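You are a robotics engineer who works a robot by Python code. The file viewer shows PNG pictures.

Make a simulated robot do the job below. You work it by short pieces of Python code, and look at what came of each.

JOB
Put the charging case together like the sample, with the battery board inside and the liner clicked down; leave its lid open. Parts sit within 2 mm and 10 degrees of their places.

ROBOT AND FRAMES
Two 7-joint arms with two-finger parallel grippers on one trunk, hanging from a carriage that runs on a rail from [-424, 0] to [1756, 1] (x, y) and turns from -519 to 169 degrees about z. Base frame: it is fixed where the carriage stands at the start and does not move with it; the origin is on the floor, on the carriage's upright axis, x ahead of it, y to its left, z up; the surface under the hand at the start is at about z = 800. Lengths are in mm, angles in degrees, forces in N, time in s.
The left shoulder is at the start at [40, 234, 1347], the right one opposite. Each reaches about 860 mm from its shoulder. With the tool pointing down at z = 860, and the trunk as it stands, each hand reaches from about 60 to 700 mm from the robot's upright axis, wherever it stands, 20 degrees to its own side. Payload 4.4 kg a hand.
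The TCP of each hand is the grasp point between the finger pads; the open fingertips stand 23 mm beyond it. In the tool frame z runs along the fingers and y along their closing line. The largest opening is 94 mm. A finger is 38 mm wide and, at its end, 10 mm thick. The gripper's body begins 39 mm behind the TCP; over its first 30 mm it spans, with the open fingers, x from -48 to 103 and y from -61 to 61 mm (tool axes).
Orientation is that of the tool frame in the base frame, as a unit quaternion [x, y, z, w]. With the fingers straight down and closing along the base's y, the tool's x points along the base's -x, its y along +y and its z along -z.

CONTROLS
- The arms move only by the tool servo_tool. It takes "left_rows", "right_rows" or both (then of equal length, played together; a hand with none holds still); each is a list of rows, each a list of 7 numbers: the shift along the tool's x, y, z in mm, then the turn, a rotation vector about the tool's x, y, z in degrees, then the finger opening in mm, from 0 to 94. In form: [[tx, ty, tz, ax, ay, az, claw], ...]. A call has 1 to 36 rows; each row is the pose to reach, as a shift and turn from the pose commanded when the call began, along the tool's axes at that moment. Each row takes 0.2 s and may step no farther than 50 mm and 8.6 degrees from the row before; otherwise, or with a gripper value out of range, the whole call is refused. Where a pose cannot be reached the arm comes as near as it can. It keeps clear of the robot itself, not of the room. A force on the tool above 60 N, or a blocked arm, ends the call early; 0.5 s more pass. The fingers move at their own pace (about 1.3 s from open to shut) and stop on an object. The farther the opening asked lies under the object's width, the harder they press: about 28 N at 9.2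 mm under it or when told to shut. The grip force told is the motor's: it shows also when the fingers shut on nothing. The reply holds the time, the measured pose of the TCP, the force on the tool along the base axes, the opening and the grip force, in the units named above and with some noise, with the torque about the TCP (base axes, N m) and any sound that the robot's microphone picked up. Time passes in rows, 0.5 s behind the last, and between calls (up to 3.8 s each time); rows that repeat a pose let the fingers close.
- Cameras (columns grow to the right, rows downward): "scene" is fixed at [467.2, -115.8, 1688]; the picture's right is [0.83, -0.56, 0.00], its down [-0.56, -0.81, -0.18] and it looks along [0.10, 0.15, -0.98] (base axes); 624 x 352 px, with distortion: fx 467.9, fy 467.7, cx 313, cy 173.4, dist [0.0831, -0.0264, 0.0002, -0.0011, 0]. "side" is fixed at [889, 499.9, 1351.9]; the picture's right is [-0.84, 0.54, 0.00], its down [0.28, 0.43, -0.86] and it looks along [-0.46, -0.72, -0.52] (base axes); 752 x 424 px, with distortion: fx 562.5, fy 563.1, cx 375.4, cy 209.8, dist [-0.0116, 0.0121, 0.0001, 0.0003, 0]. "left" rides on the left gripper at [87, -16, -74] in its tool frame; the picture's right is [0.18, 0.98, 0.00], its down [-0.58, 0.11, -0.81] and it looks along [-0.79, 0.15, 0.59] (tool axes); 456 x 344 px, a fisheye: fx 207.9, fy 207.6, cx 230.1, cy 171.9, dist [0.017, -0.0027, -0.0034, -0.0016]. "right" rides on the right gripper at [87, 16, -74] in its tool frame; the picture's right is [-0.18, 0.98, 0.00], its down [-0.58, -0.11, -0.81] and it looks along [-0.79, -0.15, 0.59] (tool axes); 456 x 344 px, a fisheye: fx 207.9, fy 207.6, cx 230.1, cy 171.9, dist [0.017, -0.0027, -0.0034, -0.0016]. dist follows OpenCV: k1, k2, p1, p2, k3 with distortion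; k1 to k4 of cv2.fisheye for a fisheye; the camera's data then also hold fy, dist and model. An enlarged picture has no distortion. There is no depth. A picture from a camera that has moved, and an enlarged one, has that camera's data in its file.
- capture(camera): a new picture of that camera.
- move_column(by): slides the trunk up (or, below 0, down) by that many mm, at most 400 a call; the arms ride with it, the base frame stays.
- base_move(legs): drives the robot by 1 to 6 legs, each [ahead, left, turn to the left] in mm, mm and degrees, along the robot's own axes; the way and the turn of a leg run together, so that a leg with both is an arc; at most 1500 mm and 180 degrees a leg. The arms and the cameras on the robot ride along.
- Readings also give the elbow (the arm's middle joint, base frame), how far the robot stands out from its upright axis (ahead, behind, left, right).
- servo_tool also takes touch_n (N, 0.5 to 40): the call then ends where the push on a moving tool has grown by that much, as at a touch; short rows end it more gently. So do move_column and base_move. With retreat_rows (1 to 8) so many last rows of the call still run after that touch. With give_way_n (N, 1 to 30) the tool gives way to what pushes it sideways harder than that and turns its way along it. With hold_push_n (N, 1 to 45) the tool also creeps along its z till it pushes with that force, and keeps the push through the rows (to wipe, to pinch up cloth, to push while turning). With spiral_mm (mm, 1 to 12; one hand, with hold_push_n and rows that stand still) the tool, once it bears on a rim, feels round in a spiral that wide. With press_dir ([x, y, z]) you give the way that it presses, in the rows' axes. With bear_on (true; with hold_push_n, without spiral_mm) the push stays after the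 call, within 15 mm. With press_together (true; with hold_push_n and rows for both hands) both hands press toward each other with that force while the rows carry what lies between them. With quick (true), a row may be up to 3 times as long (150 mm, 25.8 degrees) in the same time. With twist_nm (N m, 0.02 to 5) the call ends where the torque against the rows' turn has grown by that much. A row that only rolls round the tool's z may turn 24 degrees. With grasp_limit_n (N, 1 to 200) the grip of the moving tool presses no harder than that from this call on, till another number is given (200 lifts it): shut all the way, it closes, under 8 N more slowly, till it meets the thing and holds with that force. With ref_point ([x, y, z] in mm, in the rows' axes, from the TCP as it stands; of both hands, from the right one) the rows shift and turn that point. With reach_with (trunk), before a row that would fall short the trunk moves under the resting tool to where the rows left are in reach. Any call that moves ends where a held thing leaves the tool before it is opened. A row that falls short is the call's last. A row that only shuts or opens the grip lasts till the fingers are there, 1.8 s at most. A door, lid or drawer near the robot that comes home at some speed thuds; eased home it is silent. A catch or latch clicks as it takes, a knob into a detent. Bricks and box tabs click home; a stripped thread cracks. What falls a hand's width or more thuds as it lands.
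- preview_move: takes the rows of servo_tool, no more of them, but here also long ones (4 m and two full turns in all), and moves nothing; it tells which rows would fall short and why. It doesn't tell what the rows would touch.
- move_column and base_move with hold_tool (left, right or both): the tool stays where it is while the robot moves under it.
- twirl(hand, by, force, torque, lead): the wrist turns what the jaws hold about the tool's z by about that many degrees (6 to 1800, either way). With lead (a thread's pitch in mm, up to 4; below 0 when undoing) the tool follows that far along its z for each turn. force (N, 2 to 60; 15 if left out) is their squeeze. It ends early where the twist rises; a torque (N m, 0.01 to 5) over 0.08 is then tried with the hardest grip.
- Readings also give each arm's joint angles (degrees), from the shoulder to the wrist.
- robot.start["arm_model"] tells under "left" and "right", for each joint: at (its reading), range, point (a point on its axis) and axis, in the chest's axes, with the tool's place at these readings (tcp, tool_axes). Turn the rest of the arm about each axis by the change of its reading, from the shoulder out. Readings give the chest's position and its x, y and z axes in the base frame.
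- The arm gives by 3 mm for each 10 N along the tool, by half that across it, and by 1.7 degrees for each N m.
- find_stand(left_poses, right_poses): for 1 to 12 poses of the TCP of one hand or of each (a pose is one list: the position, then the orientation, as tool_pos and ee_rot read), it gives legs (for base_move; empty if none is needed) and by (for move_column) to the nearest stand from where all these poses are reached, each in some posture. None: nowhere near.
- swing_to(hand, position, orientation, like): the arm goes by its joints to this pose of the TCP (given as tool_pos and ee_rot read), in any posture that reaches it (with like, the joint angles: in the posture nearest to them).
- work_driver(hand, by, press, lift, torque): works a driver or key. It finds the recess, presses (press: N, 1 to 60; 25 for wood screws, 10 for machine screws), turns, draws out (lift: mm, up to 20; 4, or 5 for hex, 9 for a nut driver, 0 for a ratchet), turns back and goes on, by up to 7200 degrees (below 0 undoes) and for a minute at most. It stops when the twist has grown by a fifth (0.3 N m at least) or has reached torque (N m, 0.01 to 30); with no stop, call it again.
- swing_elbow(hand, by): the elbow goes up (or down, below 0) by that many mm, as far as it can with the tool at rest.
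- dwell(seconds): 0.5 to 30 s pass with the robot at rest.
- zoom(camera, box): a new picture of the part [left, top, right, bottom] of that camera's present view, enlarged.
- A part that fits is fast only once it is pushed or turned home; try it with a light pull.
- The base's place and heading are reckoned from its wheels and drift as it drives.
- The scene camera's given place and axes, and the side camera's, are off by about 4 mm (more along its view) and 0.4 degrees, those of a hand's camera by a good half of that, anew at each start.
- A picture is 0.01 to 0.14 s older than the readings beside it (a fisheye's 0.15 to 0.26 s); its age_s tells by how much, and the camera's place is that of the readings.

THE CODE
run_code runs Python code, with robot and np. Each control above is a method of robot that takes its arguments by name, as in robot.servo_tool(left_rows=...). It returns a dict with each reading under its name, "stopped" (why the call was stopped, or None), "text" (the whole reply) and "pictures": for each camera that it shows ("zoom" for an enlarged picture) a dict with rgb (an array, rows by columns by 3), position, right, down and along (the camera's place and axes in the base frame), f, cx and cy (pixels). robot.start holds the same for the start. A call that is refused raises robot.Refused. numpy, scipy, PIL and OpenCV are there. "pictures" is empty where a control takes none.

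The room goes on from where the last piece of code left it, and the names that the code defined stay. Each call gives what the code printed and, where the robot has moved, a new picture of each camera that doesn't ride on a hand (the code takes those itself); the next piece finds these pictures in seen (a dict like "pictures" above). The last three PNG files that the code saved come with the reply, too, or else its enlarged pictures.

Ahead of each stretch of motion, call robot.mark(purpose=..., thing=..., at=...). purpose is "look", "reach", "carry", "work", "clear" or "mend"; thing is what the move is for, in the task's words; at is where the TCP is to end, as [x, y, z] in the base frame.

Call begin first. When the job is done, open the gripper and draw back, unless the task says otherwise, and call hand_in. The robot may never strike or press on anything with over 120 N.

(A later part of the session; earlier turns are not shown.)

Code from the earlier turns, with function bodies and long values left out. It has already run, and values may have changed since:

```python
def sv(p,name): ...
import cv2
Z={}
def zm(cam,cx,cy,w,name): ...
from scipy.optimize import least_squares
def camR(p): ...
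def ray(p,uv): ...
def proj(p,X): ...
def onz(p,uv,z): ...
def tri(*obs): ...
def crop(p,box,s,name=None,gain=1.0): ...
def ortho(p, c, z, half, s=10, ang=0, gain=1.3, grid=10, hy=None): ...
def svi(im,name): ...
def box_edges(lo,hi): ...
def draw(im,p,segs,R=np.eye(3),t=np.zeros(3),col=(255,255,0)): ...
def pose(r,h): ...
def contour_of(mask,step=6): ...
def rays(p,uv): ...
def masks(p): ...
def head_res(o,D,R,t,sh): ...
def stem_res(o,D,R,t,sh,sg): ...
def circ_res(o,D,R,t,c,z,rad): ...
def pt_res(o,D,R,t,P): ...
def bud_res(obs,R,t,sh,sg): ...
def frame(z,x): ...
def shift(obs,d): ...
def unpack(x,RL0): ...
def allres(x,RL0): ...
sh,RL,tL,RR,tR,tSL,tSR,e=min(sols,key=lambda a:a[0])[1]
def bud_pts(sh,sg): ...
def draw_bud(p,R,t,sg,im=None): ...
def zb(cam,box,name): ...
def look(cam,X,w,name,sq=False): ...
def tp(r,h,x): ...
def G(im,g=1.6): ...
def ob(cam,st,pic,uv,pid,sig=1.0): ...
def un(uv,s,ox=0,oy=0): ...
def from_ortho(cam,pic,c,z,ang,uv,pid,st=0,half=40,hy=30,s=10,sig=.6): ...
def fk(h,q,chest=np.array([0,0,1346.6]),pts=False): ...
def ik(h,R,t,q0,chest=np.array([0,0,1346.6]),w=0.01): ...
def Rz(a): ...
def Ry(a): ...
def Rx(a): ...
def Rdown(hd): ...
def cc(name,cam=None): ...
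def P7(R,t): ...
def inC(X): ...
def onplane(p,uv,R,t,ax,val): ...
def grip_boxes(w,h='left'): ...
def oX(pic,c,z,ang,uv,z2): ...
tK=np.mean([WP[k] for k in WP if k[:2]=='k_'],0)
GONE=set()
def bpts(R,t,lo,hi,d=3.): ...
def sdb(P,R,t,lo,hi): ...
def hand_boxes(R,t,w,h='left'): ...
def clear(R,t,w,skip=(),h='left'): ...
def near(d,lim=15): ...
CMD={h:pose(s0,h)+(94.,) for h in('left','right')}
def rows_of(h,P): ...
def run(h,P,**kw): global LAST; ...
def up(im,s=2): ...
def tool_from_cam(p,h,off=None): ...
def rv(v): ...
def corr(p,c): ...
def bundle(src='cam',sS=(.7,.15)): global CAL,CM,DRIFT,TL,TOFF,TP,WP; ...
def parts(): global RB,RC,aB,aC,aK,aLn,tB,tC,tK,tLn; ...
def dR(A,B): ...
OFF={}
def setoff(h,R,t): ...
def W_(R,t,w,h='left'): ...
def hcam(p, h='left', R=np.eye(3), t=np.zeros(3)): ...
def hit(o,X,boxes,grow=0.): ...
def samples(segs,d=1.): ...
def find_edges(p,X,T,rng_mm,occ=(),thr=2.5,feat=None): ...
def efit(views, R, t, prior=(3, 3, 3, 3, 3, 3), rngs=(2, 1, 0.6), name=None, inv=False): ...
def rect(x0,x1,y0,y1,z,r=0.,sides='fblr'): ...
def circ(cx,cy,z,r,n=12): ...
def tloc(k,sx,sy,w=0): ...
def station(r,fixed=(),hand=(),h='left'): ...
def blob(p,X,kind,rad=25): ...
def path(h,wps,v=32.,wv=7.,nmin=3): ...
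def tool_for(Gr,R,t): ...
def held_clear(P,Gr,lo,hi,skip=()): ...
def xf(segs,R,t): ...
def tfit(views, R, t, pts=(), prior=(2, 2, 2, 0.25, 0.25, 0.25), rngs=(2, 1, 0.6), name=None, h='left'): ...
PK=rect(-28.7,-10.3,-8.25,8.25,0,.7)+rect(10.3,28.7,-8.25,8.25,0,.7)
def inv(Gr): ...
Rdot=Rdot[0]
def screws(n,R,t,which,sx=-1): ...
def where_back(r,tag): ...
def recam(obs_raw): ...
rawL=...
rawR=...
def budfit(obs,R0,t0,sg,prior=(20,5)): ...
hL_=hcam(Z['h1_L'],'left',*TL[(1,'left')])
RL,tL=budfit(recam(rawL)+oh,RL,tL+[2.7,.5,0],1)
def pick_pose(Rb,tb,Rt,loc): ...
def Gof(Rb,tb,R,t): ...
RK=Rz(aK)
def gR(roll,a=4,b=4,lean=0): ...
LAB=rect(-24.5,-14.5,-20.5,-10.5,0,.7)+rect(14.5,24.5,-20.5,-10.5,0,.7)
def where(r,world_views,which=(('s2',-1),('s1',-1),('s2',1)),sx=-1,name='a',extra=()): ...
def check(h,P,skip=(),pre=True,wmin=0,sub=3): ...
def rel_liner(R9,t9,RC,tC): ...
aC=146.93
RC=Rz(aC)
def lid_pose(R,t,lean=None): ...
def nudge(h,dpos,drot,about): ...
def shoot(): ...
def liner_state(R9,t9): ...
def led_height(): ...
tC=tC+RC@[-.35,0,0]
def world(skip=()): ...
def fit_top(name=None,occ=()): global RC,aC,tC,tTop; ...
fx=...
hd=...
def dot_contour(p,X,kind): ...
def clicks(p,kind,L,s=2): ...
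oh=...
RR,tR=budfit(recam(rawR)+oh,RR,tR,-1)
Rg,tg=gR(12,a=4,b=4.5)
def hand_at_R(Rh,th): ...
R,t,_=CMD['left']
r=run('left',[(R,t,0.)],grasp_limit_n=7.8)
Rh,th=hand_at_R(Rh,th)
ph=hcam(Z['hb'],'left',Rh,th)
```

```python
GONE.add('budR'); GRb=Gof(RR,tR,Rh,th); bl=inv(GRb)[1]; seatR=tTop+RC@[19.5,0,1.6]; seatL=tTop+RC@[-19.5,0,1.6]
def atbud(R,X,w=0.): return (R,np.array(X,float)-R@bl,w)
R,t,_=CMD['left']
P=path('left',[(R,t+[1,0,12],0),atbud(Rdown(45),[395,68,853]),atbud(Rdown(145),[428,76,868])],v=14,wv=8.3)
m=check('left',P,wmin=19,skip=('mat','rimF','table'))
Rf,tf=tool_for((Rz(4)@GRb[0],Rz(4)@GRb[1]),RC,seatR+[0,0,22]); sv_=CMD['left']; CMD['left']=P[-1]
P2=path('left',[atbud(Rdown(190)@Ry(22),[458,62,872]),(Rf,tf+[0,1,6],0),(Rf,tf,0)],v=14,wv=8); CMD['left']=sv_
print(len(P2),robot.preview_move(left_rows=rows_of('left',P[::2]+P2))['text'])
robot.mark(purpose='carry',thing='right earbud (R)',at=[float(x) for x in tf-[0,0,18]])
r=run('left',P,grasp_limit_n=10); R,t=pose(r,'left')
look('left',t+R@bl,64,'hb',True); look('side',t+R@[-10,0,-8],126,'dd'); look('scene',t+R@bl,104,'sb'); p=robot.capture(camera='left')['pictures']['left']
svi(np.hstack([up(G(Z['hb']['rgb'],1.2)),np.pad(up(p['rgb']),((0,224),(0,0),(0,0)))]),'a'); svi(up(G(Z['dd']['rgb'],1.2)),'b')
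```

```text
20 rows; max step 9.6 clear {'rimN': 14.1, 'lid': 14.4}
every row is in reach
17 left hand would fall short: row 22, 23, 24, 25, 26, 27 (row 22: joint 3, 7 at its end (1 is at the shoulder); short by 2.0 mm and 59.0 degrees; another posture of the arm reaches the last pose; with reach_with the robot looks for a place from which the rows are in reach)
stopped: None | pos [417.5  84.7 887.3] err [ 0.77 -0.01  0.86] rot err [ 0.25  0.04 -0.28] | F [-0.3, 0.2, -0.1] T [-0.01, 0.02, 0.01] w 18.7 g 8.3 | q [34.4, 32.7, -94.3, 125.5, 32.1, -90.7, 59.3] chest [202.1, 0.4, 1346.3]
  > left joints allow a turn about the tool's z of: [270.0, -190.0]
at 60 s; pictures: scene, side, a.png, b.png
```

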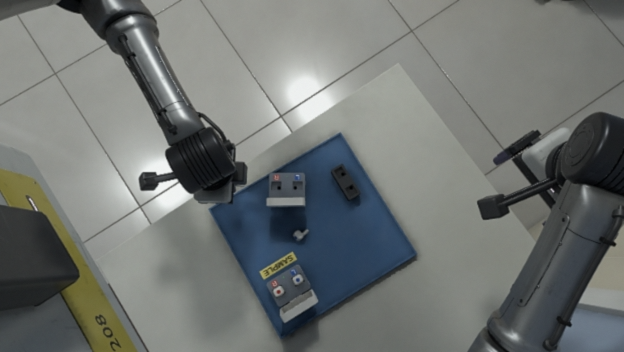

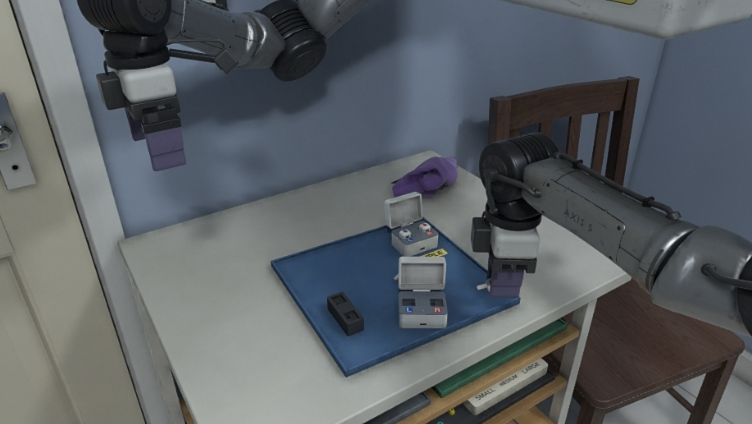

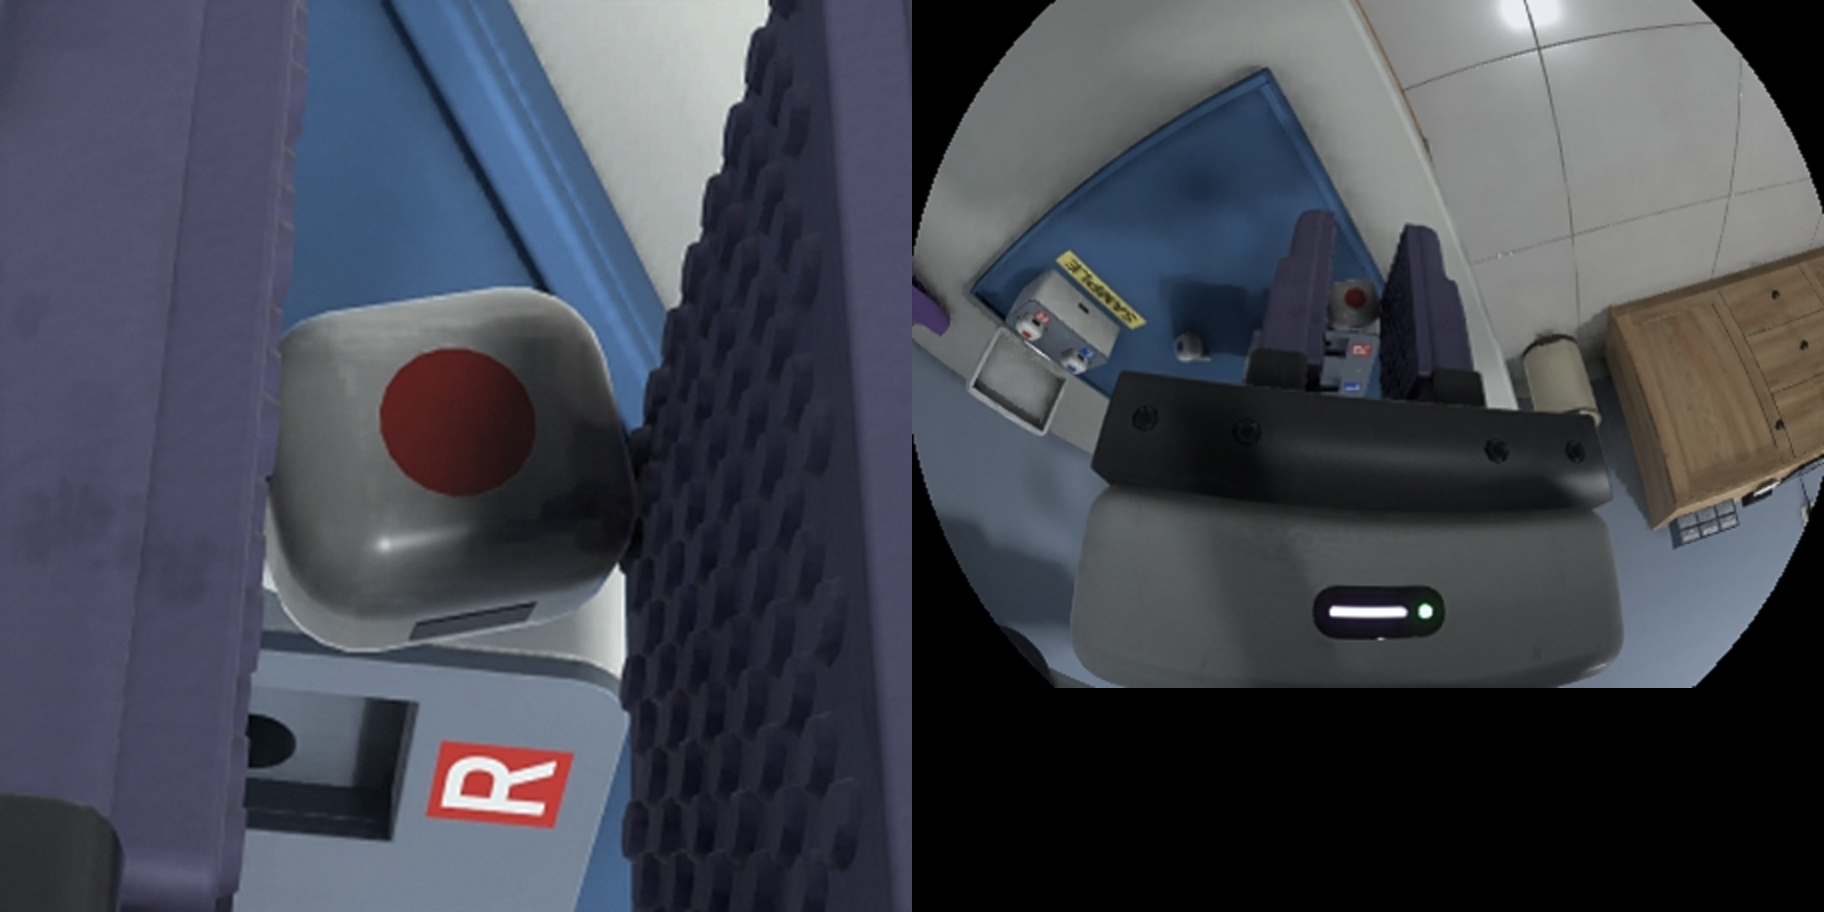

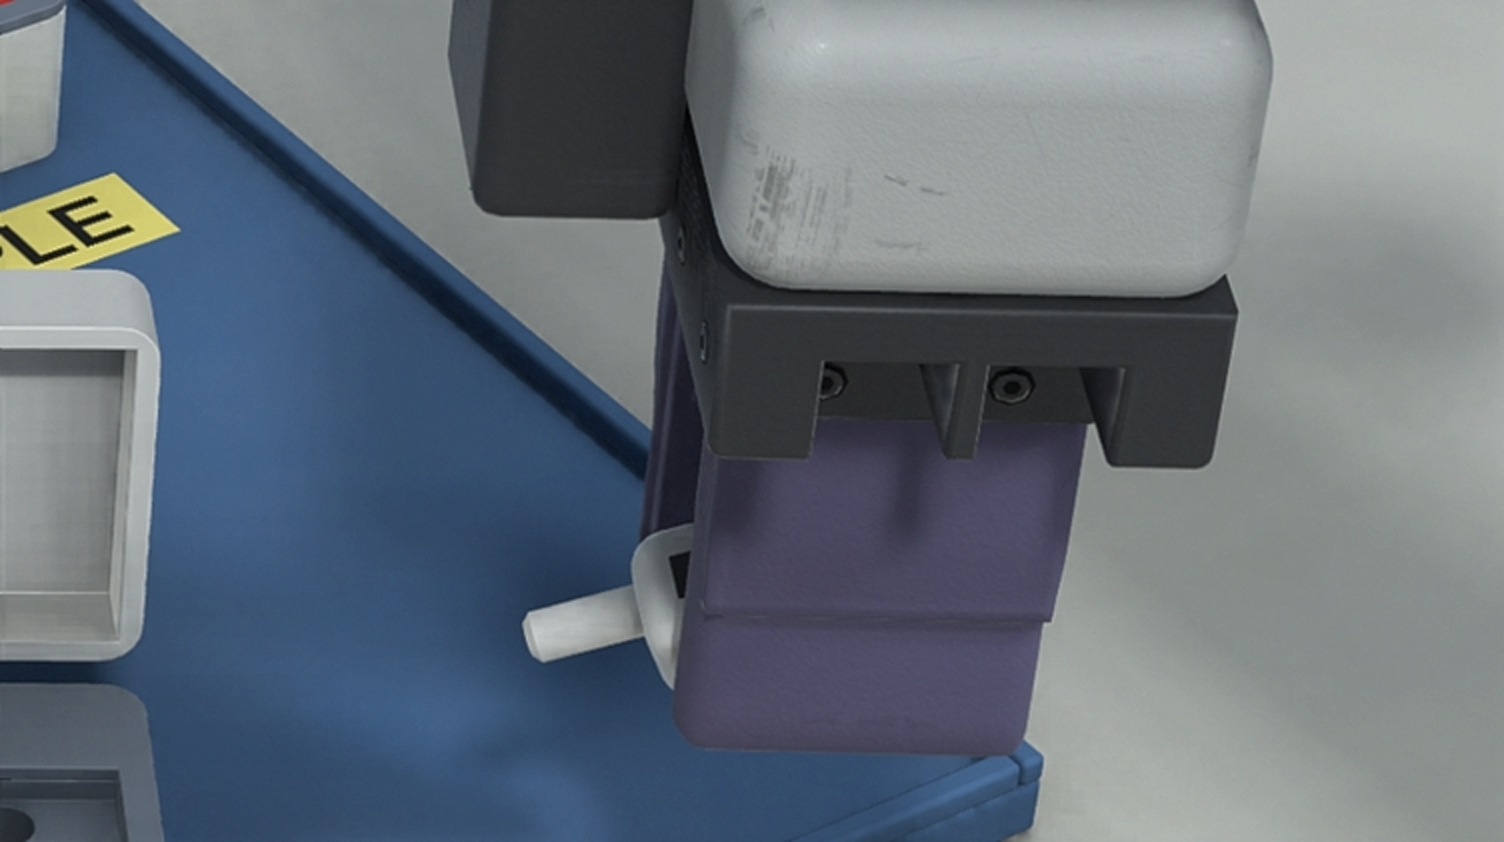

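```python
R,t=pose(r,'left'); look('left',WP['s_led'],80,'hs',True)
vS=WP['s_Rfo']+WP['s_Rbo']-WP['s_Lfo']-WP['s_Lbo']; RS=Rz(np.degrees(np.arctan2(vS[1],vS[0]))); tSt=np.mean([WP['s_'+a+b] for a in 'LR' for b in('fo','fi','bo','bi')],0)+RS@[0,15.5,0]
fx=[('dd',un(uv,2),tloc(k,sx,sy,18.7)) for k,sx,sy,uv in [('s2',-1,1,(703,343)),('s1',-1,1,(681,245))]]
hd=[('hs',blob(hcam(Z['hs'],'left',R,t),WP[k],c,14),WP[k]) for k,c in [('s_led','g'),('s_L','b'),('s_R','r')]]+[('hb',un(uv,2),tTop+RC@X) for uv,X in [((574,753),[24.5,-20.5,0]),((426,817),[14.5,-10.5,0])]]
Rh,th=station(r,fx,hd)
ph=hcam(Z['hb'],'left',Rh,th); pd_=cc('dd'); Ro=Rh@GRb[0].T; to=th-Ro@GRb[1]
ob_=[clicks(ph,'head',[(290,326),(330,311),(400,298),(470,289),(525,287),(565,303),(595,338),(612,385),(615,562),(590,596),(500,629),(420,645),(360,652),(320,641),(290,612)]),clicks(ph,'win',[(416,624),(536,602),(527,621),(409,640)]),('dot',rays(ph,dot_contour(ph,to+Ro@[0,0,6.5],'r'))),
     clicks(pd_,'stem',[(540,609),(580,598),(620,587),(555,660),(590,650),(630,639)]),clicks(pd_,'end',[(522,626),(530,652)]),clicks(pd_,'head',[(632,562),(645,540),(675,527),(655,655),(668,683)])]
ob_[2]=clicks(ph,'dot',[(380,420),(400,366),(450,348),(505,366),(535,420),(515,474),(463,496),(408,477)])
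Rb_,tb_=budfit(ob_,Ro,to,-1); GRb=Gof(Rb_,tb_,Rh,th); bl=inv(GRb)[1]; print('bud in tool',bl,'tool axes in bud',GRb[0].T)
svi(np.hstack([draw_bud(crop(ph,(100,100,360,360),3,gain=1.4),Rb_,tb_,-1),draw_bud(crop(pd_,(240,240,370,370),6,gain=1.2),Rb_,tb_,-1)]),'a')
OFF['left']=(np.eye(3),np.array([0,0,.5])); Rf,tf=tool_for(GRb,RC,seatR+[0,0,22]); print(Rf[:,2],tf)
for nm,wps in [('direct',[]),('lean first',[atbud(Rdown(165)@Ry(35),[450,75,880])]),('lean more',[atbud(Rdown(170)@Ry(55),[460,75,880])]),('turn first',[atbud(Rdown(200)@Ry(15),[470,55,875])])]:
    P2=path('left',wps+[(Rf,tf+[0,1,8],0),(Rf,tf,0)],v=14,wv=8); print(nm); check('left',P2,wmin=19,sub=1)
```

```text
true-read [ 0.2   0.11 -2.43 -0.27 -0.06  0.07] res [-0.25 -0.12 -0.19 -0.63  0.15 -0.01  0.39  0.02  0.03  0.06 -0.36  0.45 -0.45 -0.08]
  budfit rms 0.174 dx [ 2.88 -1.72 -1.61  0.68  0.33  0.16] sd [0.36 0.91 0.62 0.09 0.07 0.09]
bud in tool [-14.6   -0.01  18.28] tool axes in bud [[ 0.11  0.36  0.93]
 [ 0.95 -0.3   0.01]
 [ 0.28  0.88 -0.38]]
[-0.72 -0.58 -0.38] [497.94  40.63 876.83]
direct
16 rows; max step 12.4 clear {'lid': 6.9, 'top': 17.5, 'wallR': 19.9, 'wallB': 23.3, 'wallF': 24.3}
every row is in reach
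lean first
17 rows; max step 9.6 clear {'lid': 6.9, 'top': 17.5, 'wallR': 19.9, 'wallB': 23.3}
every row is in reach
lean more
18 rows; max step 9.0 clear {'lid': 6.9, 'top': 17.5, 'wallR': 19.9, 'wallB': 23.3}
every row is in reach
turn first
18 rows; max step 8.9 clear {'lid': 3.9, 'top': 17.5, 'wallR': 19.9, 'wallB': 23.3}
every row is in reach
at 60 s; pictures: scene, side, a.png
```

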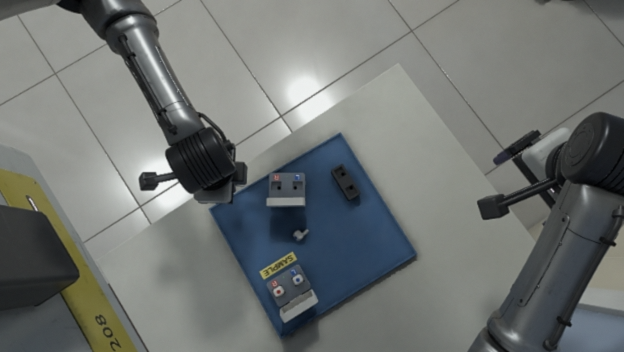

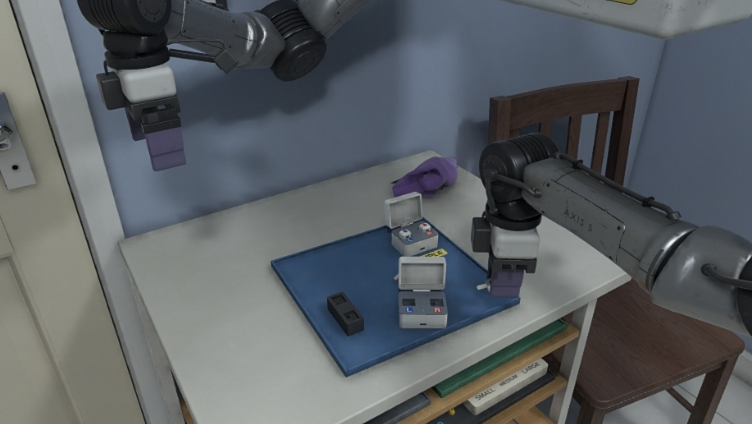

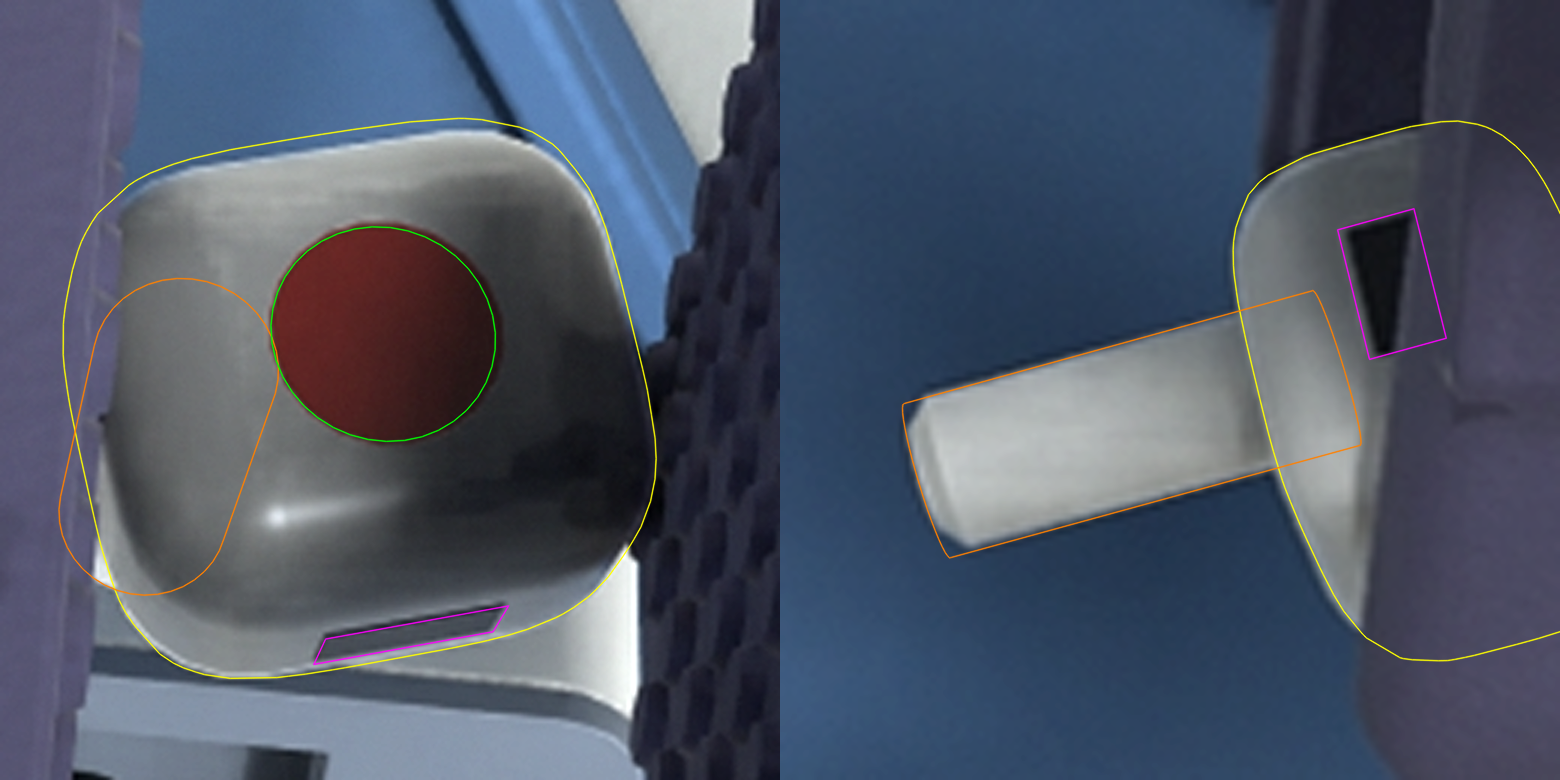

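```python
_cr=circ_res
def circ_res(o,D,R,t,c,z,rad): return _cr(o,D,R,t,c,z,3.6 if rad==3.5 else rad)
ohL=[clicks(hL_,'head',[(381,500),(405,455),(445,410),(490,396),(540,415),(600,460),(632,500),(630,548),(595,595),(540,626),(490,612),(440,578)]),clicks(hL_,'stem',[(365,505),(398,568)]),('dot',rays(hL_,dot_contour(hL_,tL+RL@[0,0,6.5],'b')))]
sets=[(ob_,Rb_,tb_,-1),(recam(rawR)+oh,RR,tR,-1),(recam(rawL)+ohL,RL,tL,1)]
s=least_squares(lambda x:np.concatenate([bud_res(o,rv(x[9+6*i:12+6*i])@R_,t_+x[12+6*i:15+6*i],x[:9],sg) for i,(o,R_,t_,sg) in enumerate(sets)]+[(x[:9]-sh)*.2]),np.r_[sh,np.zeros(18)])
print(sh,s.x[:9],s.x[9:].reshape(3,6),np.sqrt(np.mean(s.fun**2))); sh=s.x[:9].copy()
Rb_,tb_=rv(s.x[9:12])@Rb_,tb_+s.x[12:15]; RL,tL=rv(s.x[21:24])@RL,tL+s.x[24:27]
GRb=Gof(Rb_,tb_,Rh,th); bl=inv(GRb)[1]; print('bud in tool',bl)
hs_=[RC.T@(tri((cc('sC'),un(a,2.41)),(cc('dC'),un((b[0],b[1]-844),2)))[0]-tTop) for a,b in [((625,471),(890.5,1253)),((858,468.5),(638.5,1250.5))]]; print('holes',hs_)
Rf,tf=tool_for(GRb,RC,seatR+[0,0,22]); fr=RC@[0,-1,0]
P=path('left',[atbud(Rdown(170)@Ry(33),[462,76,876]),W_(Rf,tf+fr*13+[0,0,9],0),W_(Rf,tf,0)],v=12,wv=8)
m=check('left',P,wmin=19); assert m['lid']>5
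r=run('left',P); R,t=pose(r,'left')
look('left',t+R@bl,110,'hb',True); look('side',seatR+[0,0,10],126,'dd'); look('scene',seatR,104,'sb'); p=robot.capture(camera='left')['pictures']['left']
svi(np.hstack([up(G(Z['hb']['rgb'],1.2)),np.pad(up(p['rgb']),((0,224),(0,0),(0,0)))]),'a'); svi(up(G(Z['sb']['rgb'],1.3),2.5),'b')
```

```text
[ 8.82  7.98  6.45  3.94  4.5   3.4   3.08 20.39 -0.03] [ 8.82  7.86  6.53  3.76  4.54  3.29  3.04 20.42  0.16] [[ 0.61 -1.    0.35  0.07  0.07  0.1 ]
 [-0.02 -0.19 -0.18 -0.05 -0.02 -0.02]
 [-0.38  0.52  0.32  0.05 -0.01  0.18]] 0.09775624361445871
bud in tool [-14.61   0.09  18.18]
holes [array([15.02,  3.62, -5.1 ]), array([-15.02,   3.57,  -5.1 ])]
18 rows; max step 9.1 clear {'lid': 7.6, 'top': 18.0, 'wallR': 20.2, 'wallB': 24.0}
every row is in reach
stopped: None | pos [498.3  40.7 876.4] err [ 0.52 -0.23 -0.81] rot err [-0.17  0.08 -0.23] | F [0.1, 0.7, -0.7] T [0.04, 0.0, 0.01] w 18.7 g 8.2 | q [23.1, 23.8, -58.8, 83.7, 101.3, -87.2, 77.8] chest [201.7, 0.0, 1348.9]
  > left joints allow a turn about the tool's z of: [250.0, -100.0]
at 63 s; pictures: scene, side, a.png, b.png
```

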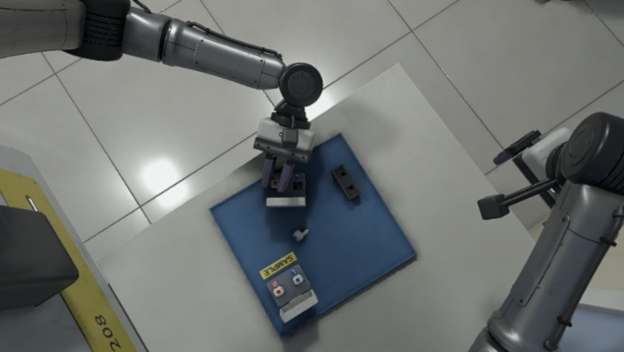

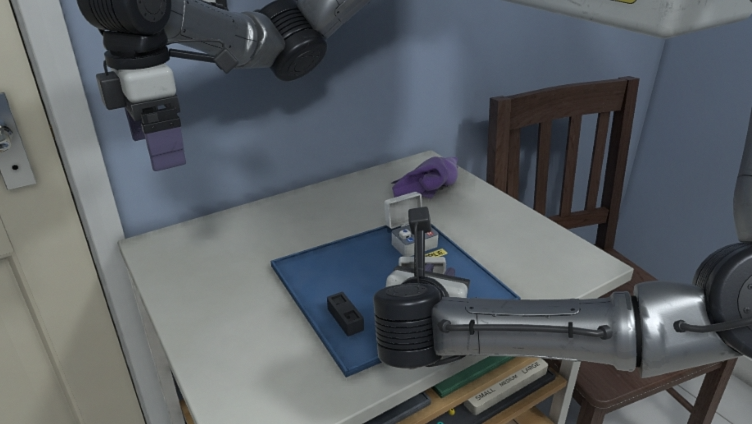

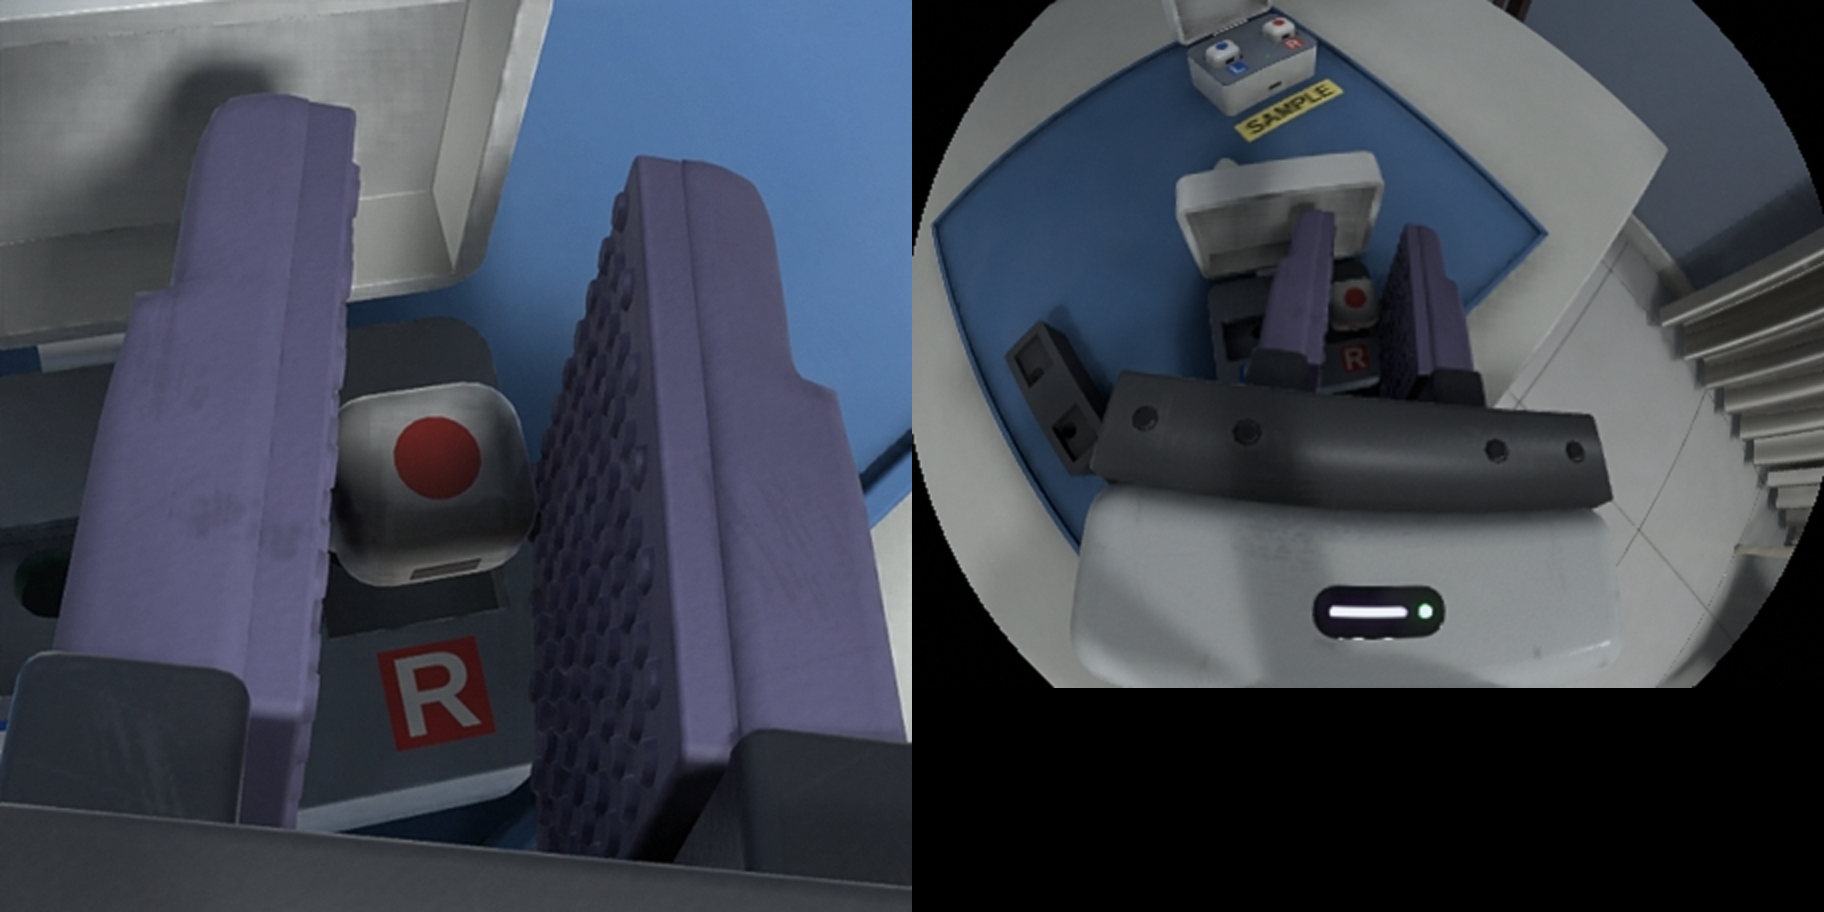

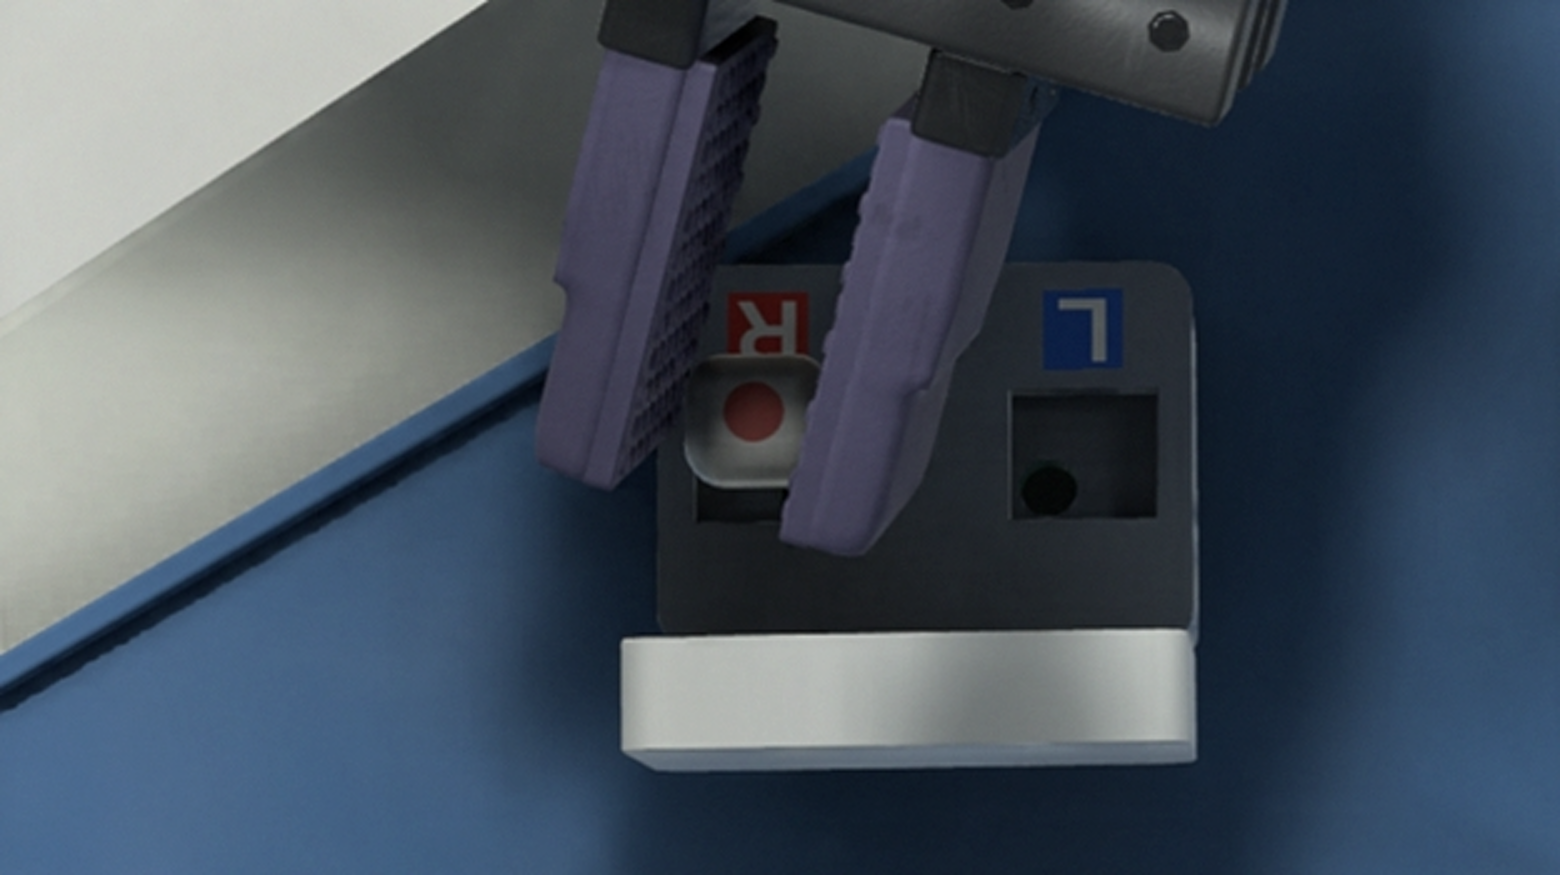

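```python
def stateR(Rh,th,name='a'):
    look('left',th+Rh@bl,110,'hb',True); look('scene',seatR+RC@[-8,-22,0],116,'sb'); look('left',WP['s_led'],70,'hs',True); look('left',tK,80,'hk',True)
    Gi=inv(GRb); dl=Gi[0]@[0,0,sh[2]+.1]+Gi[1]
    print('dot shift in hand',blob(hcam(Z['hb']),dl,'r',30)-proj(hcam(Z['hb']),dl)[0])
    for rg in [(.1,),(.8,.5,.3)]:
        occ=hand_boxes(Rh,th,19)[:-1]+[(Rh@Gi[0],th+Rh@Gi[1],(-9,-8,-6),(9,8,6))]
        pts=[('hs',blob(hcam(Z['hs'],'left',Rh,th),WP[k],c,16),WP[k]) for k,c in [('s_L','b'),('s_R','r')]]+screws('sb',Rh,th,(('s2',-1),('s1',-1)),1)+[('sb',dot_contour(cc('sb'),th+Rh@dl,'r').mean(0),dl)]
        V=[('hb',xf(LAB[4:],RC,tTop),occ),('hk',xf(PK,RK,tK),occ)]
        if len(rg)==1: Rh,th=tfit(V[:1],Rh,th,pts,rngs=(1.2,.8))
        else: Rh,th=tfit(V,Rh,th,pts,rngs=rg,name=name)
    Ro=Rh@Gi[0]; to=th+Rh@Gi[1]
    print('head',RC.T@(to-seatR),'tip',RC.T@(to+Ro@[-4.5,3.4,-20.4]-tTop)-[15,3.55,-5.1],'rot',RC.T@dR(Ro,RC),'true-cmd',th-CMD['left'][1],near(clear(Rh,th,19),25)); return Rh,th
def dot_contour(p,X,kind,rad=8):
    u,v=proj(p,X)[0]; im=cv2.GaussianBlur(p['rgb'].astype(np.float32),(0,0),.7); im=cv2.resize(im,None,fx=3,fy=3,interpolation=cv2.INTER_CUBIC); r_,g,b=im[...,0],im[...,1],im[...,2]
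    F={'r':r_-(g+b)/2,'b':b-(r_+g)/2}[kind]/(r_+g+b+10); U,V=int(u*3+1),int(v*3+1); n,lab=cv2.connectedComponents((F>np.median(F[V-5:V+6,U-5:U+6])*.45).astype(np.uint8))
    return (contour_of(lab==lab[V,U],6)+.5)/3-.5
Rh,th=stateR(*pose(r,'left'))
Gi=inv(GRb); dl=Gi[0]@[0,0,sh[2]+.1]+Gi[1]; print(dot_contour(hcam(Z['hb']),dl,'r').mean(0)-proj(hcam(Z['hb']),dl)[0])
svi(np.hstack([draw_bud(crop(hcam(Z['hb']),(140,170,300,330),5,gain=1.6),*Gi,-1),draw_bud(crop(cc('sb'),(220,165,340,285),800/120,gain=1.8),Rh@Gi[0],th+Rh@Gi[1],-1)]),'b')
```

```text
dot shift in hand [-3.03 -5.03]
  tfit n [22] med res 0.36 pts [-0.3   0.28  0.25 -0.24 -0.   -0.16  0.01  0.    0.45  0.15] dx [ 0.45  0.56 -0.74 -0.03 -0.    0.15] sd [0.06 0.07 0.43 0.1  0.11 0.03]
  tfit n [23, 63] med res 0.25 pts [-0.29 -0.04  0.4  -0.09  0.   -0.46  0.02 -0.18  0.27  0.33] dx [-0.02  0.08 -0.33 -0.04  0.13  0.04] sd [0.06 0.06 0.24 0.08 0.03 0.02]
head [-0.54 -0.76 20.68] tip [-0.52 -0.79  7.  ] rot [ 0.31 -0.04 -0.04] true-cmd [ 0.95  0.41 -1.88] {'lid': 7.8, 'top': 16.2, 'wallR': 18.4, 'wallB': 22.9, 'wallF': 23.7}
[-0.29 -0.69]
at 63 s; pictures: a.png, b.png
```

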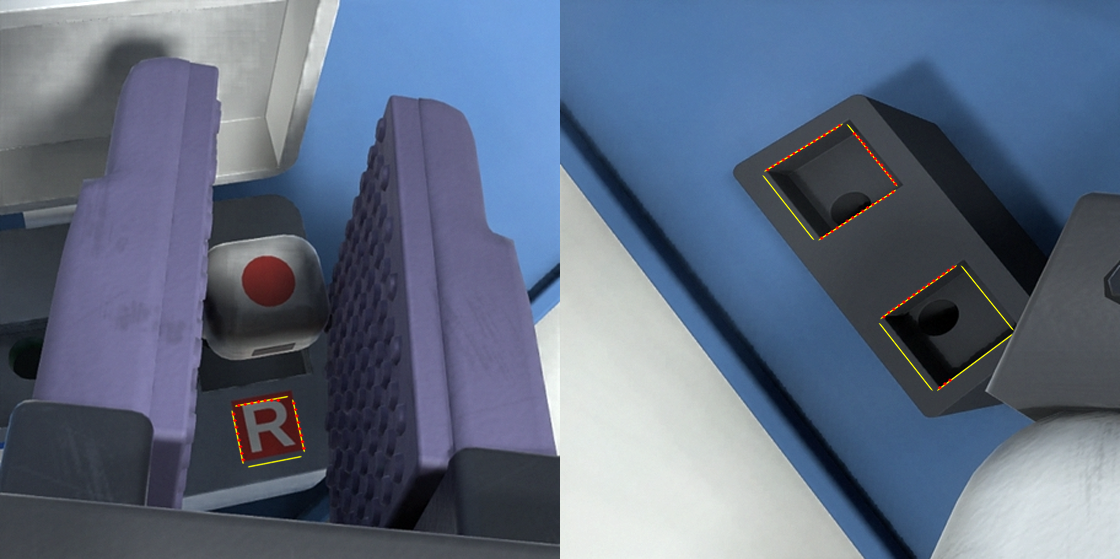

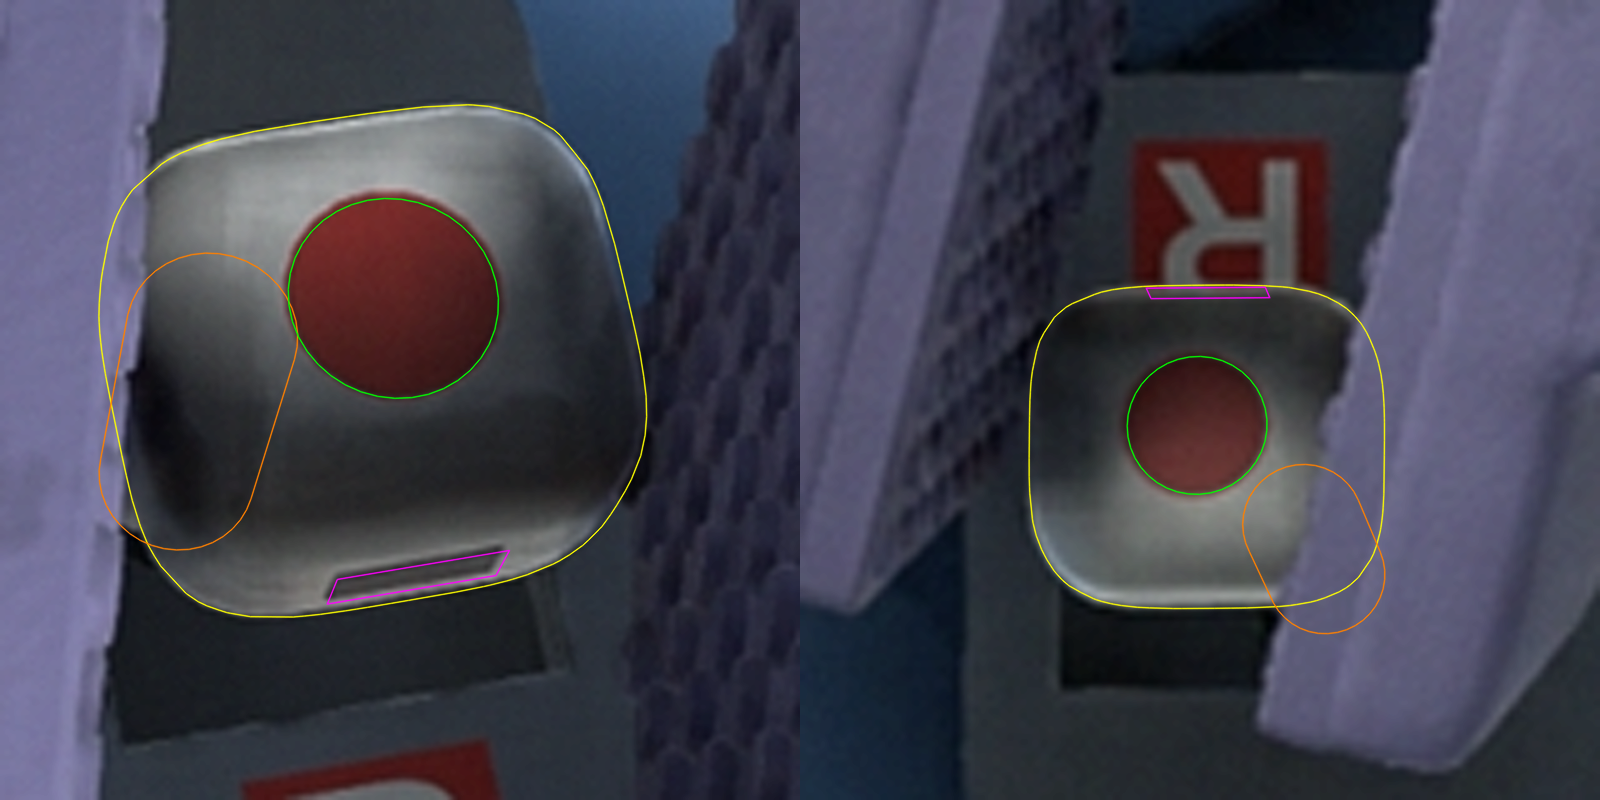

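```python
P=[nudge('left',RC@[.4,.62,-z],[0,0,0],bl) for z in (1.5,3.7,5,5.2)]
r=run('left',P,touch_n=2)
Rh,th=stateR(Rh,th+RC@[.45,.7,-5.2])
```

```text
stopped: None | pos [497.6  40.7 871.6] err [ 0.5   0.07 -0.41] rot err [-0.25  0.05 -0.17] | F [-0.1, 0.5, 0.1] T [0.01, 0.03, 0.0] w 18.7 g 8.7 | q [23.0, 23.4, -59.0, 82.8, 101.0, -87.2, 77.0] chest [201.6, 0.1, 1348.9]
  > left joints allow a turn about the tool's z of: [250.0, -100.0]
dot shift in hand [-2.53 -4.81]
  tfit n [32] med res 1.0 pts [-0.23  0.    0.15 -0.07 -0.12 -0.31  0.11 -0.17  0.41  0.07] dx [ 0.13 -0.15  0.76 -0.07 -0.13 -0.13] sd [0.06 0.07 0.42 0.1  0.11 0.03]
  tfit n [28, 120] med res 0.47 pts [ 0.11 -0.14  0.43 -0.33 -0.03 -0.74  0.16 -0.49  0.25 -0.44] dx [ 0.01  0.03  0.66  0.17 -0.08  0.03] sd [0.06 0.06 0.2  0.08 0.03 0.02]
head [-0.3  -0.11 16.86] tip [-0.32 -0.21  3.17] rot [ 0.11  0.07 -0.14] true-cmd [ 1.    0.25 -0.46] {'lid': 6.5, 'top': 12.4, 'wallR': 14.6, 'wallB': 19.5, 'wallF': 20.4}
at 64 s; pictures: scene, side, a.png
```

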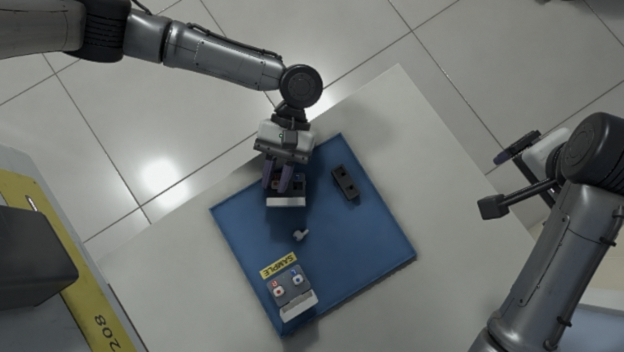

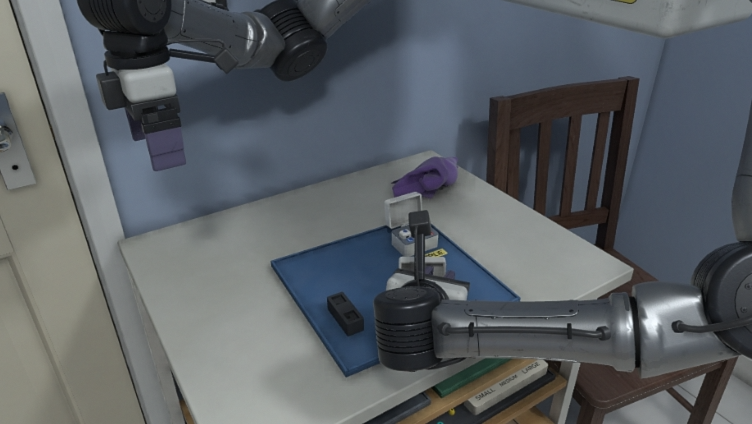

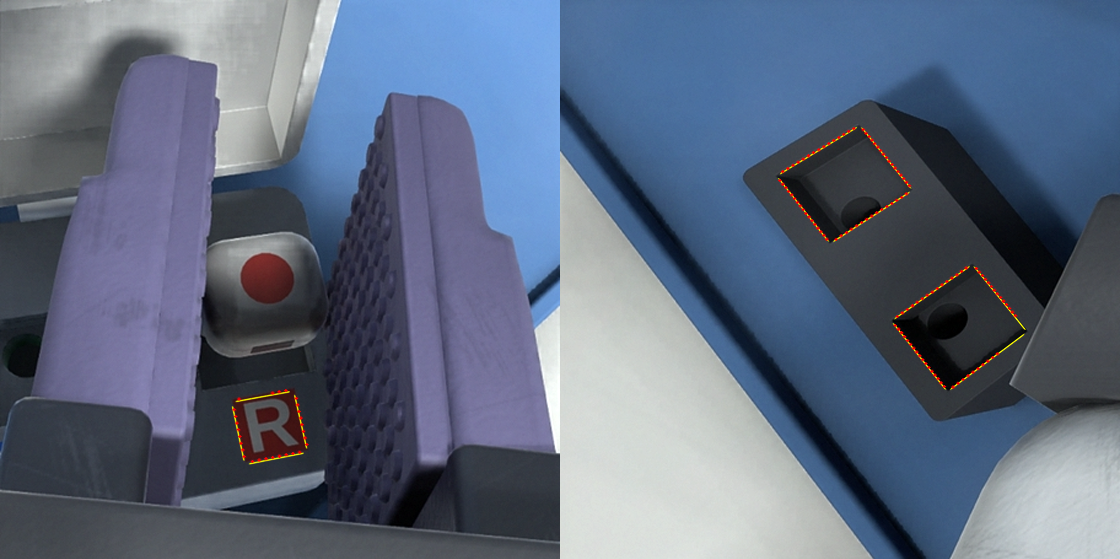

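```python
t_before=np.array(r['left_tool_pos'])
P=[nudge('left',RC@[.25,.15,-z],[0,0,0],bl) for z in (1,2.5,4,5.5,7,8.5,10,11,11.8,12.1)]
r=run('left',P,touch_n=2)
Rh,th=stateR(Rh,th+RC@[.25,.15,0]+[0,0,r['left_tool_pos'][2]-t_before[2]])
svi(np.hstack([draw_bud(crop(hcam(Z['hb']),(140,170,300,330),5,gain=1.6),*Gi,-1),draw_bud(crop(cc('sb'),(220,165,340,285),800/120,gain=1.8),Rh@Gi[0],th+Rh@Gi[1],-1)]),'b')
```

```text
stopped: stopped in row 4 (left hand): the force on the tool changed by as much as was asked; the commanded pose now lies on the row's line, as far along as the tool got | pos [497.7  40.5 868.9] err [ 0.89 -0.14  8.99] rot err [-0.17  0.08 -0.23] | F [0.1, -0.3, -1.1] T [0.01, 0.0, -0.04] w 18.7 g 8.4 | q [22.9, 23.2, -59.1, 82.0, 100.9, -87.1, 76.4] chest [201.6, 0.1, 1348.9]
  > left joints allow a turn about the tool's z of: [250.0, -100.0]
  > stopped in row 4 (left hand): the force on the tool changed by as much as was asked; the commanded pose now lies on the row's line, as far along as the tool got
dot shift in hand [-2.45 -4.58]
  tfit n [32] med res 1.31 pts [-0.14 -0.27  0.03  0.22 -0.89  2.22 -0.12 -2.78  1.59  0.22] dx [ 0.49 -0.69 -0.04  0.59  0.33 -0.13] sd [0.06 0.07 0.4  0.09 0.11 0.03]
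  tfit n [22, 125] med res 0.44 pts [ 0.02 -0.59  0.34  0.43 -0.8   2.17 -0.12 -2.81  0.93 -0.08] dx [-0.14  0.04  0.69  0.27  0.08  0.09] sd [0.07 0.06 0.26 0.1  0.03 0.02]
head [-0.41  0.21 14.77] tip [-0.13 -0.06  0.99] rot [-0.38 -0.75 -0.17] true-cmd [ 0.47 -0.26  0.6 ] {'lid': 5.9, 'top': 10.2, 'wallR': 12.6, 'wallB': 17.5, 'wallF': 18.9}
at 66 s; pictures: scene, side, a.png, b.png
```

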